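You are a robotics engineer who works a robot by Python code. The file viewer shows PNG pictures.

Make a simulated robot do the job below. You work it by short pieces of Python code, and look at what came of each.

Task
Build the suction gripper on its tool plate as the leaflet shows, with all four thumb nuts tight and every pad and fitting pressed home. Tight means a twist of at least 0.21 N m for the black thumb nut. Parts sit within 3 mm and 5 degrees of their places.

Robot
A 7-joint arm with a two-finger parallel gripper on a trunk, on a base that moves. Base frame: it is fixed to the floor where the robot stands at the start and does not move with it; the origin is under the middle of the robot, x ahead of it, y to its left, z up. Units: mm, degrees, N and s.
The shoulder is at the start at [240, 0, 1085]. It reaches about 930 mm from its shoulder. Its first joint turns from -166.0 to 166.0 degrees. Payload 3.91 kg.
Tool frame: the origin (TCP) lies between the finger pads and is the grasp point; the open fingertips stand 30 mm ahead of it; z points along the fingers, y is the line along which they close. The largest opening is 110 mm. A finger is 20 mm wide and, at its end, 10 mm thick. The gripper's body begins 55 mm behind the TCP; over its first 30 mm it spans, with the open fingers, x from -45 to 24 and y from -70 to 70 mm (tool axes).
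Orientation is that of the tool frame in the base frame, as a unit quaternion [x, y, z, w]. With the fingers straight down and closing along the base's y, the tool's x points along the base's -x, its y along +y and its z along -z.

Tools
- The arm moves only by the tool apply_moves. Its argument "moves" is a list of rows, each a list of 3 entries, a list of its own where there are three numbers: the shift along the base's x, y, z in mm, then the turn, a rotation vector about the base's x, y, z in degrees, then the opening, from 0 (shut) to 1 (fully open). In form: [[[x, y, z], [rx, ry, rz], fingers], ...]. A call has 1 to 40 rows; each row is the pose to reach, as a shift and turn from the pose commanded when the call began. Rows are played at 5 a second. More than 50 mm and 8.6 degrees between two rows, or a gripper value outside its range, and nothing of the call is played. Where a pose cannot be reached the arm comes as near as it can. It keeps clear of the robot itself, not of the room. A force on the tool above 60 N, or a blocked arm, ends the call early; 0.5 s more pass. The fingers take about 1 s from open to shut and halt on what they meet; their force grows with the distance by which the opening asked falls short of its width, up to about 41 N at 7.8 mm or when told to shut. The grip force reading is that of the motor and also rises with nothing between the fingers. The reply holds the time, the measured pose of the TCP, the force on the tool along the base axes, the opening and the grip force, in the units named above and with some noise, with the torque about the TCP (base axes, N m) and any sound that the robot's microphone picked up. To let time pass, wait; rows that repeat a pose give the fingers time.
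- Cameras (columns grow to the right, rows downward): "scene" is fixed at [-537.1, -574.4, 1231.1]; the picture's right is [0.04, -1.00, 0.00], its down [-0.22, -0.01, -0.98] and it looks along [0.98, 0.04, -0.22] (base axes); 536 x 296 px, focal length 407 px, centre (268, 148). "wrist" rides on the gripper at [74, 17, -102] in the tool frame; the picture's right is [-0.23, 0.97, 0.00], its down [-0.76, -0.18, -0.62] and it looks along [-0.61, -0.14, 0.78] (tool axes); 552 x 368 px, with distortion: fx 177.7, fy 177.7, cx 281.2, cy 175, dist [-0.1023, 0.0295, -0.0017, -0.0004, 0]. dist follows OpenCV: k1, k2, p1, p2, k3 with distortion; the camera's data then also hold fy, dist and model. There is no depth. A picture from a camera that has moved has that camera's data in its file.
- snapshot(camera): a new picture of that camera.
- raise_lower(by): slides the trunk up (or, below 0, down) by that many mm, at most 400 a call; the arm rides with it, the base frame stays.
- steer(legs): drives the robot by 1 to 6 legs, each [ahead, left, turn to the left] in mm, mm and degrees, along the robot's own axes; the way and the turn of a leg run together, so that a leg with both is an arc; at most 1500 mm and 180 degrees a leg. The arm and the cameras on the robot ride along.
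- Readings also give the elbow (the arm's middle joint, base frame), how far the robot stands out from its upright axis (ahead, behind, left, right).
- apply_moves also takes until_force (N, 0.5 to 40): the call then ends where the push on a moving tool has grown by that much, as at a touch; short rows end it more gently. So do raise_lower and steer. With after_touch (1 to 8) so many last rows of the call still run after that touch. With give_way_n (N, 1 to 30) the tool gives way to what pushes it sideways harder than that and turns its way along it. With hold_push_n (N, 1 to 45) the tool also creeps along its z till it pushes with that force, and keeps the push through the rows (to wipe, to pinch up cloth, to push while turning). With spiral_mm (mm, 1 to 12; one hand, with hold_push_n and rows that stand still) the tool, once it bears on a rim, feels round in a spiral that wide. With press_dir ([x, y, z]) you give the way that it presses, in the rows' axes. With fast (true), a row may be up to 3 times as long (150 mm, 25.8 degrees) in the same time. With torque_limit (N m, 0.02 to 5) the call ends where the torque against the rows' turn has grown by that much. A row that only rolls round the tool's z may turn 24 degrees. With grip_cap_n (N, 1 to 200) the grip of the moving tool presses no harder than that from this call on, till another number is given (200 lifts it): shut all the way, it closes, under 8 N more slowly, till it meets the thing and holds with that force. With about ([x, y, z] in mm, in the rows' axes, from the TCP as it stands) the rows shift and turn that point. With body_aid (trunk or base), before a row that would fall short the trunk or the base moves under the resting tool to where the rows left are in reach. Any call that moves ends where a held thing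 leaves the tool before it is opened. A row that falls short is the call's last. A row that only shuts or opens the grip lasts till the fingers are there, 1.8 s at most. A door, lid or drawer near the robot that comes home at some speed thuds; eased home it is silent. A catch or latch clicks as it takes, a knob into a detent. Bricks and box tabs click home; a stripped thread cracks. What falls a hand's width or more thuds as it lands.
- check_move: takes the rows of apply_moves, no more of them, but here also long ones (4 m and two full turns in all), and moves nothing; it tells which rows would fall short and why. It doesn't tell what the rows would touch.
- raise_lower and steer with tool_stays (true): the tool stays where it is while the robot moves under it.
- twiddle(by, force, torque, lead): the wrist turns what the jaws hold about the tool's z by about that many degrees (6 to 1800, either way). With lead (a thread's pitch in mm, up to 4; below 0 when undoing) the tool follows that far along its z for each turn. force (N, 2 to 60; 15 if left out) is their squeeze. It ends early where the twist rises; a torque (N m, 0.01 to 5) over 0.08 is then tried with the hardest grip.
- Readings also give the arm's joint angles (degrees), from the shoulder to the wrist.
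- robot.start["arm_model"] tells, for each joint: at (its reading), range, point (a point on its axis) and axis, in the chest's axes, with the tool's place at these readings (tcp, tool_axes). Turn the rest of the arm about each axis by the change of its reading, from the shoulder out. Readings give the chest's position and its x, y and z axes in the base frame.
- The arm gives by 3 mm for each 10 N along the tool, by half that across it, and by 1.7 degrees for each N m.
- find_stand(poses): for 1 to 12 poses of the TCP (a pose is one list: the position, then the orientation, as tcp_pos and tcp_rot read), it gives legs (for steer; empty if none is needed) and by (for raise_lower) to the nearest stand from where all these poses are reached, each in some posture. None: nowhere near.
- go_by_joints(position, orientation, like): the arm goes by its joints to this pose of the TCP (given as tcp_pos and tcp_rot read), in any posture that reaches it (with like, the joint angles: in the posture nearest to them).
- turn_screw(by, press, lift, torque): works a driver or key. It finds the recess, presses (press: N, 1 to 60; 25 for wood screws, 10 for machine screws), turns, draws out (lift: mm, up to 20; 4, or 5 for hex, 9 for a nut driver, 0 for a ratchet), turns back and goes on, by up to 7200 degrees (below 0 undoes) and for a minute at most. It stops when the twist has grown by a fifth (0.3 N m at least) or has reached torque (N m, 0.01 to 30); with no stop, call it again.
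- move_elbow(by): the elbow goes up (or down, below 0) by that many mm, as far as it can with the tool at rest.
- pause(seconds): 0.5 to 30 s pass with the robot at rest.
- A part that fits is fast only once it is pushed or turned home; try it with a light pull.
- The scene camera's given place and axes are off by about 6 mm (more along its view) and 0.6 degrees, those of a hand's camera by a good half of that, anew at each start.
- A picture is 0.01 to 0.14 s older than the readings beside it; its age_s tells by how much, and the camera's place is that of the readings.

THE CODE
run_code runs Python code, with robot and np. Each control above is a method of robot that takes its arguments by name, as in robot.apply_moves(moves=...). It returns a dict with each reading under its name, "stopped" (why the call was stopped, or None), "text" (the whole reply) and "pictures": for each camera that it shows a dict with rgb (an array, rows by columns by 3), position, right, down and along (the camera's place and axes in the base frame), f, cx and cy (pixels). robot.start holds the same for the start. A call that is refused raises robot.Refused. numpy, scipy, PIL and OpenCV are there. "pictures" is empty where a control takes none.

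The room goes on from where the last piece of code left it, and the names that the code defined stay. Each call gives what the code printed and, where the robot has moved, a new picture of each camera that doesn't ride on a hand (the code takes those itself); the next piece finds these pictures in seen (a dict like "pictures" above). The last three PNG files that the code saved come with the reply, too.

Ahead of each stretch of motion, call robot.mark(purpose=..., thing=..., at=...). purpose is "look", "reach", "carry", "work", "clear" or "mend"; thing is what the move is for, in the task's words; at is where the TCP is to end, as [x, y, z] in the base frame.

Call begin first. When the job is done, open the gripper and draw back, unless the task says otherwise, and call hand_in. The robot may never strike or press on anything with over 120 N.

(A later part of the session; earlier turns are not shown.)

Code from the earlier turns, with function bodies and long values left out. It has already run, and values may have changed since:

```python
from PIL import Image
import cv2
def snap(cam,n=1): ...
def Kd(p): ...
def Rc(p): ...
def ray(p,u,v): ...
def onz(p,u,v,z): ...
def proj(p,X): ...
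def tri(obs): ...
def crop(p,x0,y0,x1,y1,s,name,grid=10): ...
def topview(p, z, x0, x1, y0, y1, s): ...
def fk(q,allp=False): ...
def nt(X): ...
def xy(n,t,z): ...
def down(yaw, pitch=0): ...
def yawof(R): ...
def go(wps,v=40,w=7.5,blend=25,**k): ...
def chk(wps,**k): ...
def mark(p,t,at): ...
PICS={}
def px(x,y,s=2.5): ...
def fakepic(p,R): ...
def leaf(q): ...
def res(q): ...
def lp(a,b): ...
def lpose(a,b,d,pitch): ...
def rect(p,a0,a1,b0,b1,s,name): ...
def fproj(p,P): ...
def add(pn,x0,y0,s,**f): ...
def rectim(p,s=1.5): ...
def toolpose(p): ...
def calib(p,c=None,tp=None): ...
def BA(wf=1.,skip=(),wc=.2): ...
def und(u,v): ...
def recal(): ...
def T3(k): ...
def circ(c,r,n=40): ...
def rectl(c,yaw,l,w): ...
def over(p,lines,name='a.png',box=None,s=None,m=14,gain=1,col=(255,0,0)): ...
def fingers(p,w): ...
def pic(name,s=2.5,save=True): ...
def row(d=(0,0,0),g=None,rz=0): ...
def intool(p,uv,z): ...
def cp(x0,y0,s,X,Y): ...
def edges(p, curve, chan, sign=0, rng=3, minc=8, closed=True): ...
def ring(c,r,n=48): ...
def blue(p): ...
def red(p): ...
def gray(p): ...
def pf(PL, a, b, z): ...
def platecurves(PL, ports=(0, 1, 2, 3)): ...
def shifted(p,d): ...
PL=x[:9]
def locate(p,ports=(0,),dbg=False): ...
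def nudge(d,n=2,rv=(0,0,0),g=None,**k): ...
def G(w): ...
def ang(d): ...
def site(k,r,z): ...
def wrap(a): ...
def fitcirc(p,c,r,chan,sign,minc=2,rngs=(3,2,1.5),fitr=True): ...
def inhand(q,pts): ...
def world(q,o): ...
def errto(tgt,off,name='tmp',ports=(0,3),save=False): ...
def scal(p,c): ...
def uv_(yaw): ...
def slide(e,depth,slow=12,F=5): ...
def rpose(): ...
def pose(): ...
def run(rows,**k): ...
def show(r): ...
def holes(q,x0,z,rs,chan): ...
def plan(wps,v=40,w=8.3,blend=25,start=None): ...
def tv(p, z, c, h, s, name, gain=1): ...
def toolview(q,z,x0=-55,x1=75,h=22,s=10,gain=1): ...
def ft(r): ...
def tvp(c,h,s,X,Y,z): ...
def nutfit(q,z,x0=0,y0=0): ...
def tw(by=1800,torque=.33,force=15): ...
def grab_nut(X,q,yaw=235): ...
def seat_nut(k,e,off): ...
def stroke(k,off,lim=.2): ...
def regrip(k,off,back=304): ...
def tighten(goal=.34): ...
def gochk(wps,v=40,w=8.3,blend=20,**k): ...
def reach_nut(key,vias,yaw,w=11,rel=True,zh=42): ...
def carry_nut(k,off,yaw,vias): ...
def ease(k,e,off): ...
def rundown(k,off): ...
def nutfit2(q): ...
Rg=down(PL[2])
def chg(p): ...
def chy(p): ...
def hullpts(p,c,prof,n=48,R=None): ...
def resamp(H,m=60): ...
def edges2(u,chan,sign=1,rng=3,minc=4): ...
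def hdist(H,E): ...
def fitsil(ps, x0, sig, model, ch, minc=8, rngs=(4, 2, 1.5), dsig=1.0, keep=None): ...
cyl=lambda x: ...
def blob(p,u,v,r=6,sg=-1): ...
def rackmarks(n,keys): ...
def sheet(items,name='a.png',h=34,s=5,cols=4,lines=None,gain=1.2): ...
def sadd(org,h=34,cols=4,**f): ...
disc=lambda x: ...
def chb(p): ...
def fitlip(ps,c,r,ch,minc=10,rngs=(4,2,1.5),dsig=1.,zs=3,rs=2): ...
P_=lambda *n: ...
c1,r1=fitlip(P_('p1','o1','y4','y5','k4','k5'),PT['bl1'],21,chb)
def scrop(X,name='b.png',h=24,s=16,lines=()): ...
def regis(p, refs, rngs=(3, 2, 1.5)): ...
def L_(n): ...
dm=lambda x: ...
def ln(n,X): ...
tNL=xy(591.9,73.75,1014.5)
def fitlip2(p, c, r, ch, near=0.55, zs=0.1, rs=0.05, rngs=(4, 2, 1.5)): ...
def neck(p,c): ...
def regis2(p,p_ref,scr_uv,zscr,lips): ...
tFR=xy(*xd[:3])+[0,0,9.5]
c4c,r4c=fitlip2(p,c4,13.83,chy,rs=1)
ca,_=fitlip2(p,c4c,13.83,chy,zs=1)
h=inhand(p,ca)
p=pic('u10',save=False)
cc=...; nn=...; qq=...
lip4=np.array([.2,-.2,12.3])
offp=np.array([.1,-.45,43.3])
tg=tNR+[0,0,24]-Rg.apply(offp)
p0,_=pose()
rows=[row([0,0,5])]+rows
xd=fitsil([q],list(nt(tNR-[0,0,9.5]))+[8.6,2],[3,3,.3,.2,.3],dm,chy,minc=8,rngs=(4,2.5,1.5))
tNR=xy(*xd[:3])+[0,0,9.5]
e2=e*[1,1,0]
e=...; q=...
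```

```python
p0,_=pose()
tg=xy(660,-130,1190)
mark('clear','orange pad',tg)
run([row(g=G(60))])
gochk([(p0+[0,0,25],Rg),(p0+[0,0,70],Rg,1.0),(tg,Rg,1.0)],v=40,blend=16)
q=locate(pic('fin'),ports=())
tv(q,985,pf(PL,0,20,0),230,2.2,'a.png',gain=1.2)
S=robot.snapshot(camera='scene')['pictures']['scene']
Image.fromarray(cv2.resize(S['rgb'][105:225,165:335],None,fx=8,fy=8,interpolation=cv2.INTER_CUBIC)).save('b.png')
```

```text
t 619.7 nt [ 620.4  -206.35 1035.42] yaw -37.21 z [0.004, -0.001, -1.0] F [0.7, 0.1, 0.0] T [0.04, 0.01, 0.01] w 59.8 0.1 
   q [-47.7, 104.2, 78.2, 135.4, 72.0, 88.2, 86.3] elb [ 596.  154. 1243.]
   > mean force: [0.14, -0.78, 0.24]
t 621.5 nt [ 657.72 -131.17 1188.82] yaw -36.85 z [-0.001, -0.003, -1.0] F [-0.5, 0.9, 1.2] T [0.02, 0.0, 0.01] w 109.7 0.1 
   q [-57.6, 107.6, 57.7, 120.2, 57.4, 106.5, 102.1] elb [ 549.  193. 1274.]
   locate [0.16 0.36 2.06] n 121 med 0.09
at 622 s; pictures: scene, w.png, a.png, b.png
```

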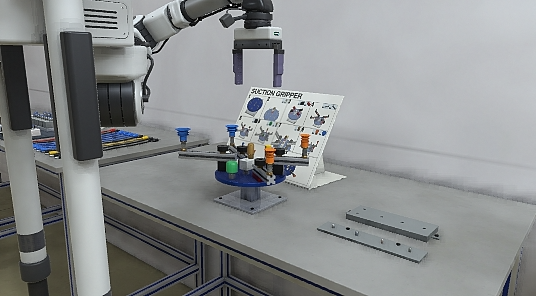

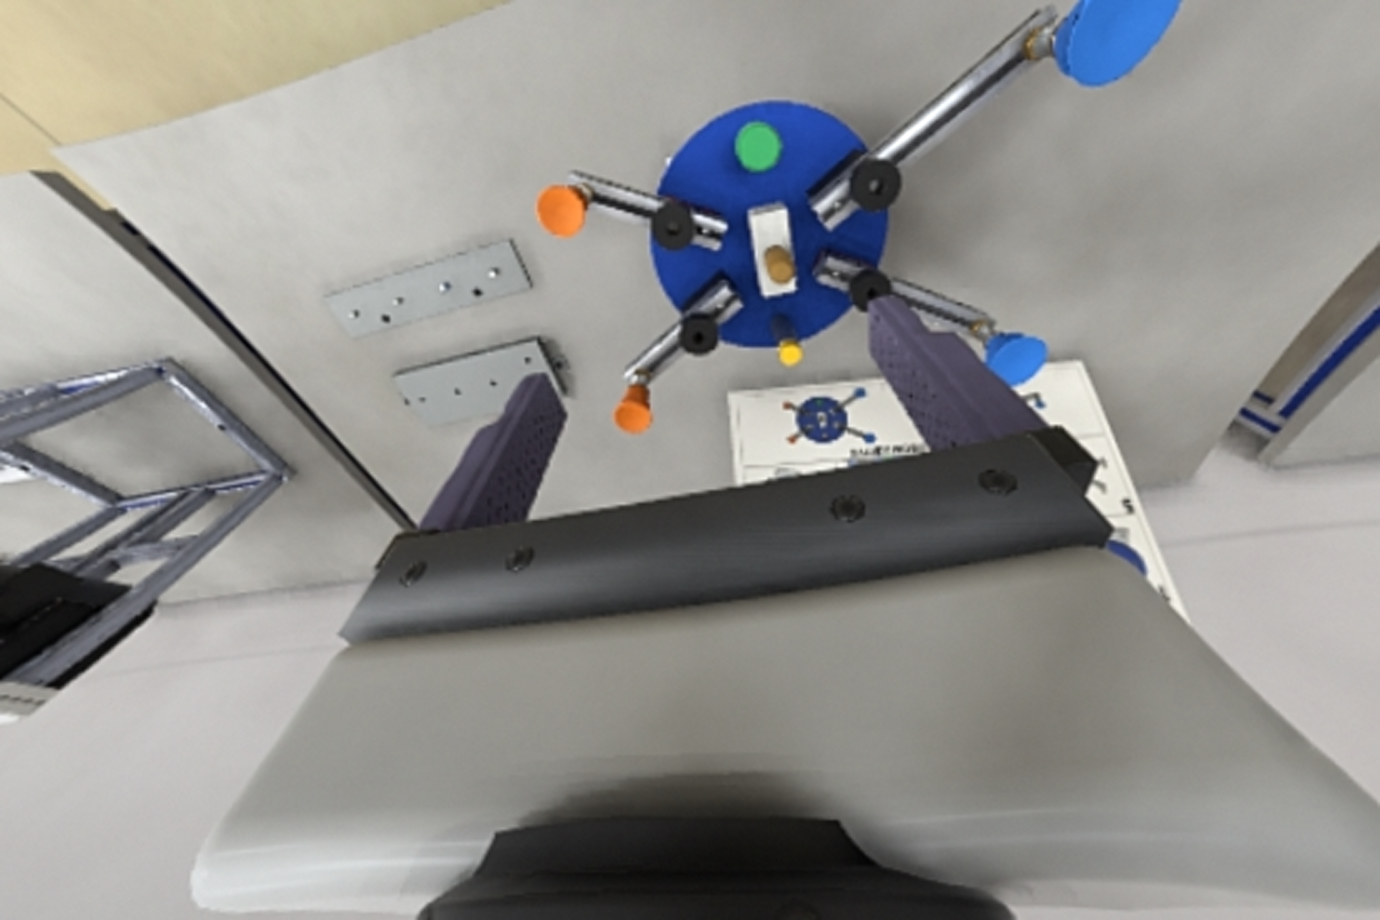

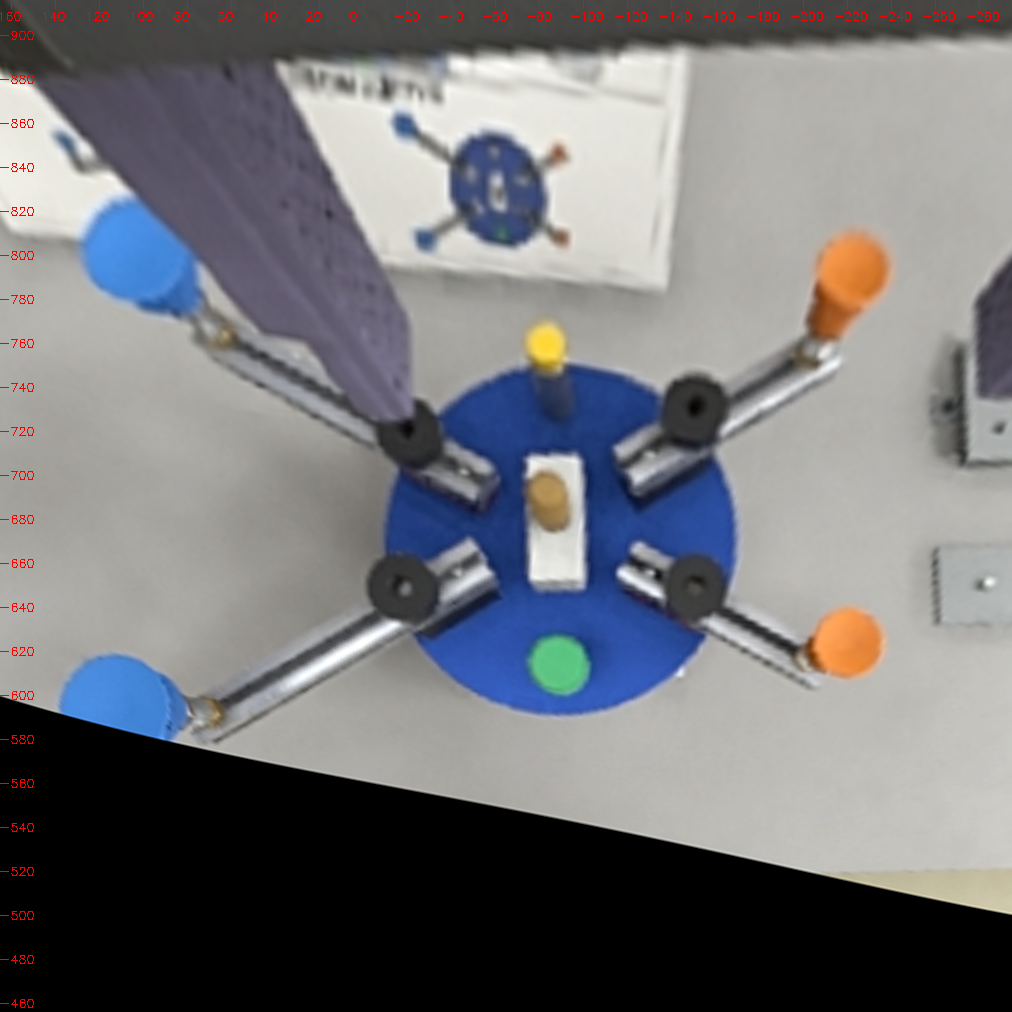

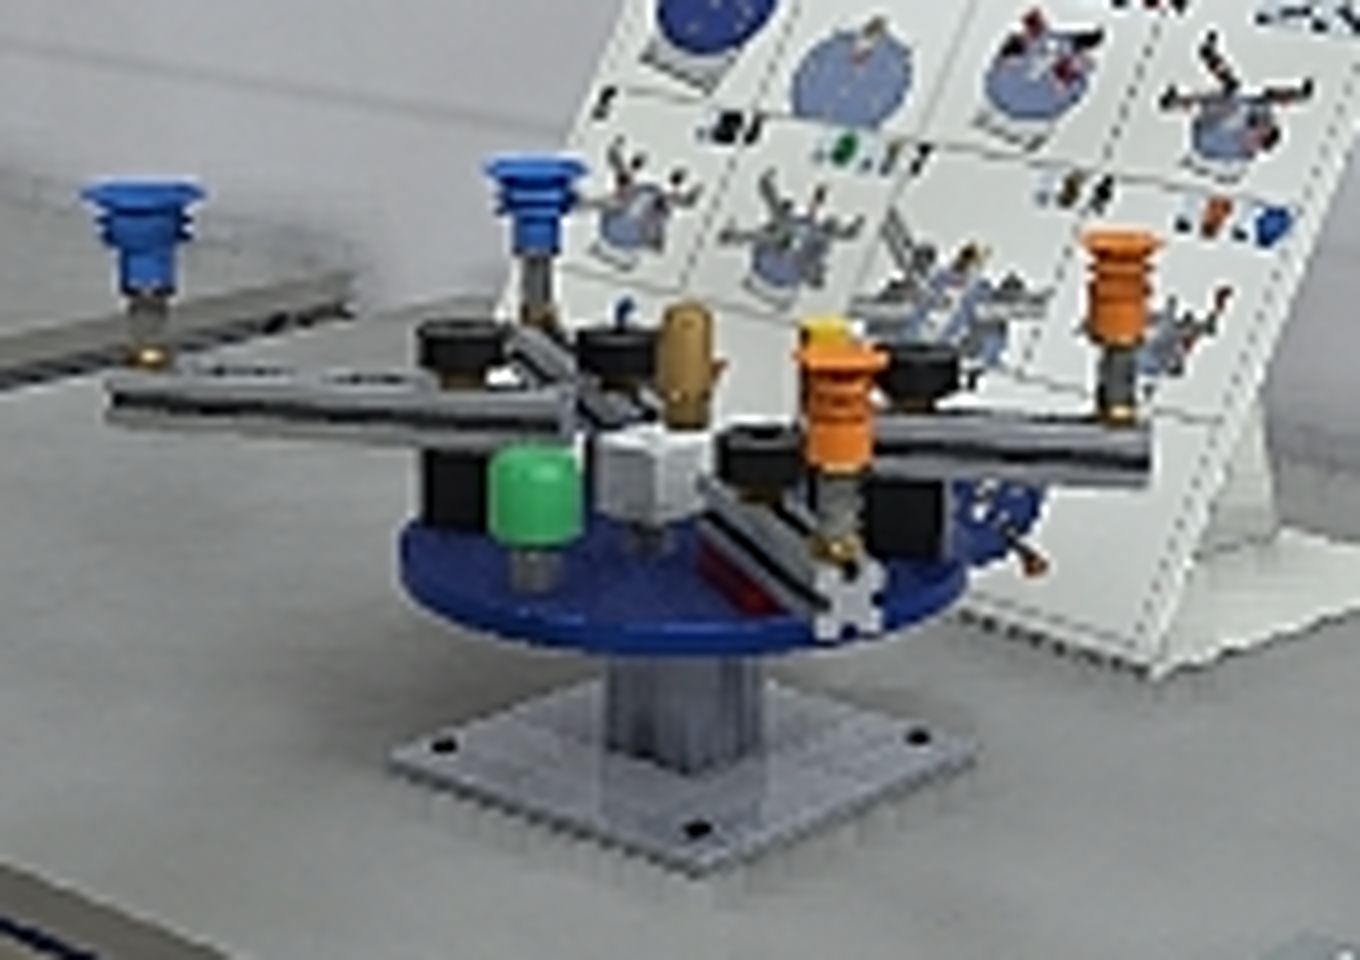

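```python
print('yellow (rack: top 48.3 over its seat)')
xq=fitsil([L_(n) for n in ('fin','p4','p5','p10','p15','u4')],[756.7,-83,981,990,8.1],[2,2,4,4,.1],cyl,chy,dsig=.3)
print('held and pressed home:',nt(world(L_('y6'),[1.,-.3,-7.86])))
print('green')
xq=fitsil([L_(n) for n in ('fin','p4','p5','k4','u11')],[616.4,-86.8,945,969.5,13.2],[2,2,4,4,.1],cyl,chg,dsig=.3)
print('held and pressed home:',nt(world(L_('g6'),[-1.8,-.57,10.08])))
print('brass')
xq=fitsil([L_(n) for n in ('fin','p4','p5','p10','u11')],[686.6,-84.9,968,1003,8.4],[2,2,4,4,.1],cyl,chy,dsig=.3)
print('held and pressed home:',nt(world(L_('k8'),[-.7,-.48,9.58])))
q=L_('fin'); L=[]
for k,X,rr,ch in (('NL',tNL+[0,0,22],r1,chb),('FL',xy(776.3,77,1022),r1,chb),('FR',tFR+[0,0,21.5],13.83,chy),('NR',tNR+[0,0,21],13.83,chy)):
    print(k,nt(X).round(1)); c,_=fitlip2(q,X,rr,ch,zs=.05,rs=.5); L.append(circ(X,rr))
over(q,L,'a.png',m=10)
```

```text
yellow (rack: top 48.3 over its seat)
fin locate [0.16 0.36 2.06] n 121 med 0.09
p5 locate [-0.54 -0.12  1.13] n 99 med 0.20
p10 locate [-0.24  0.43  0.44] n 75 med 0.09
p15 locate [-0.79  0.95  0.06] n 78 med 0.09
u4 locate [ 0.6  -1.3   0.98] n 64 med 0.09
   fit [756.98 -83.37 981.75 990.71   8.11] shifts [[0.1, -0.1, 0.1], [-0.0, -0.2, 0.1], [-0.1, 0.3, -0.1], [-0.2, 0.2, -0.1], [-0.2, 0.0, -0.0]] [60, 60, 60, 60, 60, 60] med 0.07
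y6 locate [-0.39 -0.29 -0.4 ] n 65 med 0.06
held and pressed home: [756.84 -83.45 990.3 ]
green
u11 locate [-0.89  1.91 -1.93] n 80 med 0.16
   fit [616.14 -87.   946.62 970.47  13.06] shifts [[-0.1, -0.1, 0.0], [-0.0, 0.1, -0.0], [-0.2, -0.3, -0.1], [-0.0, 0.2, 0.2]] [60, 52, 55, 60, 60] med 0.12
held and pressed home: [616.79 -87.14 969.81]
brass
   fit [ 686.31  -84.68  970.34 1004.77    8.47] shifts [[-0.1, -0.3, 0.2], [-0.1, -0.3, 0.2], [0.9, 0.6, -0.2], [-0.4, 0.3, -0.2]] [58, 60, 60, 60, 60] med 0.21
k8 locate [-0.73 -0.33  0.04] n 89 med 0.06
held and pressed home: [ 685.67  -85.3  1004.78]
NL [ 591.9   73.8 1036.5]
   lip2 [ 592.05   75.16 1036.5    20.89] 32 med 0.03
FL [ 776.3   77.  1022. ]
   lip2 [ 776.51   80.74 1022.     18.5 ] 65 med 0.19
FR [ 759.4 -204.7 1036. ]
   lip2 [ 759.19 -205.58 1036.01   13.54] 66 med 0.03
NR [ 619.5 -206.5 1022.3]
   lip2 [ 619.34 -208.13 1022.31   13.81] 66 med 0.04
a.png origin 205 0 scale 5
at 622 s; pictures: a.png
```

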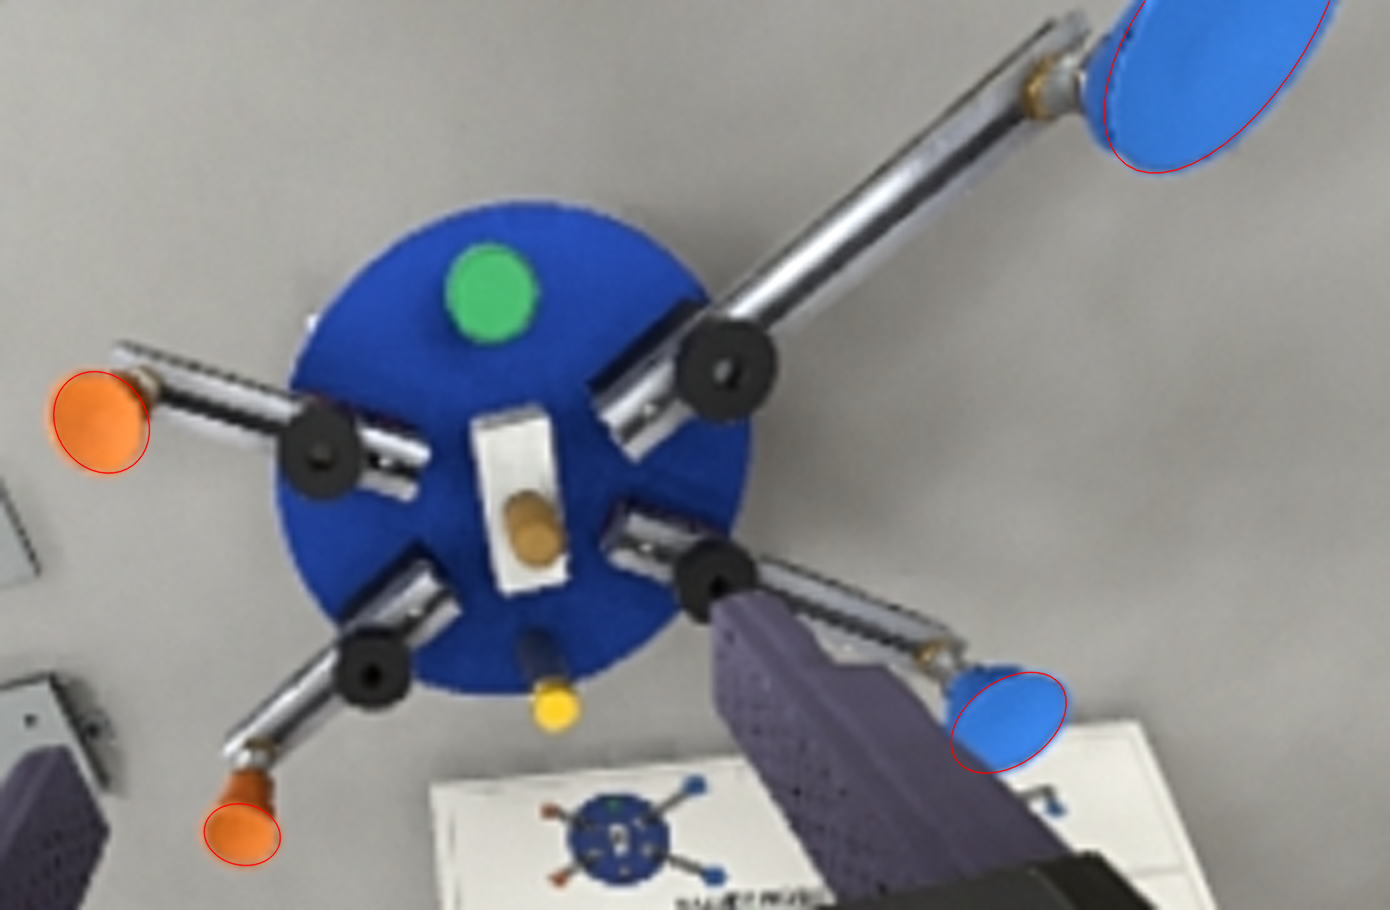

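Request:
hand_in()

```text
Handed in.
```

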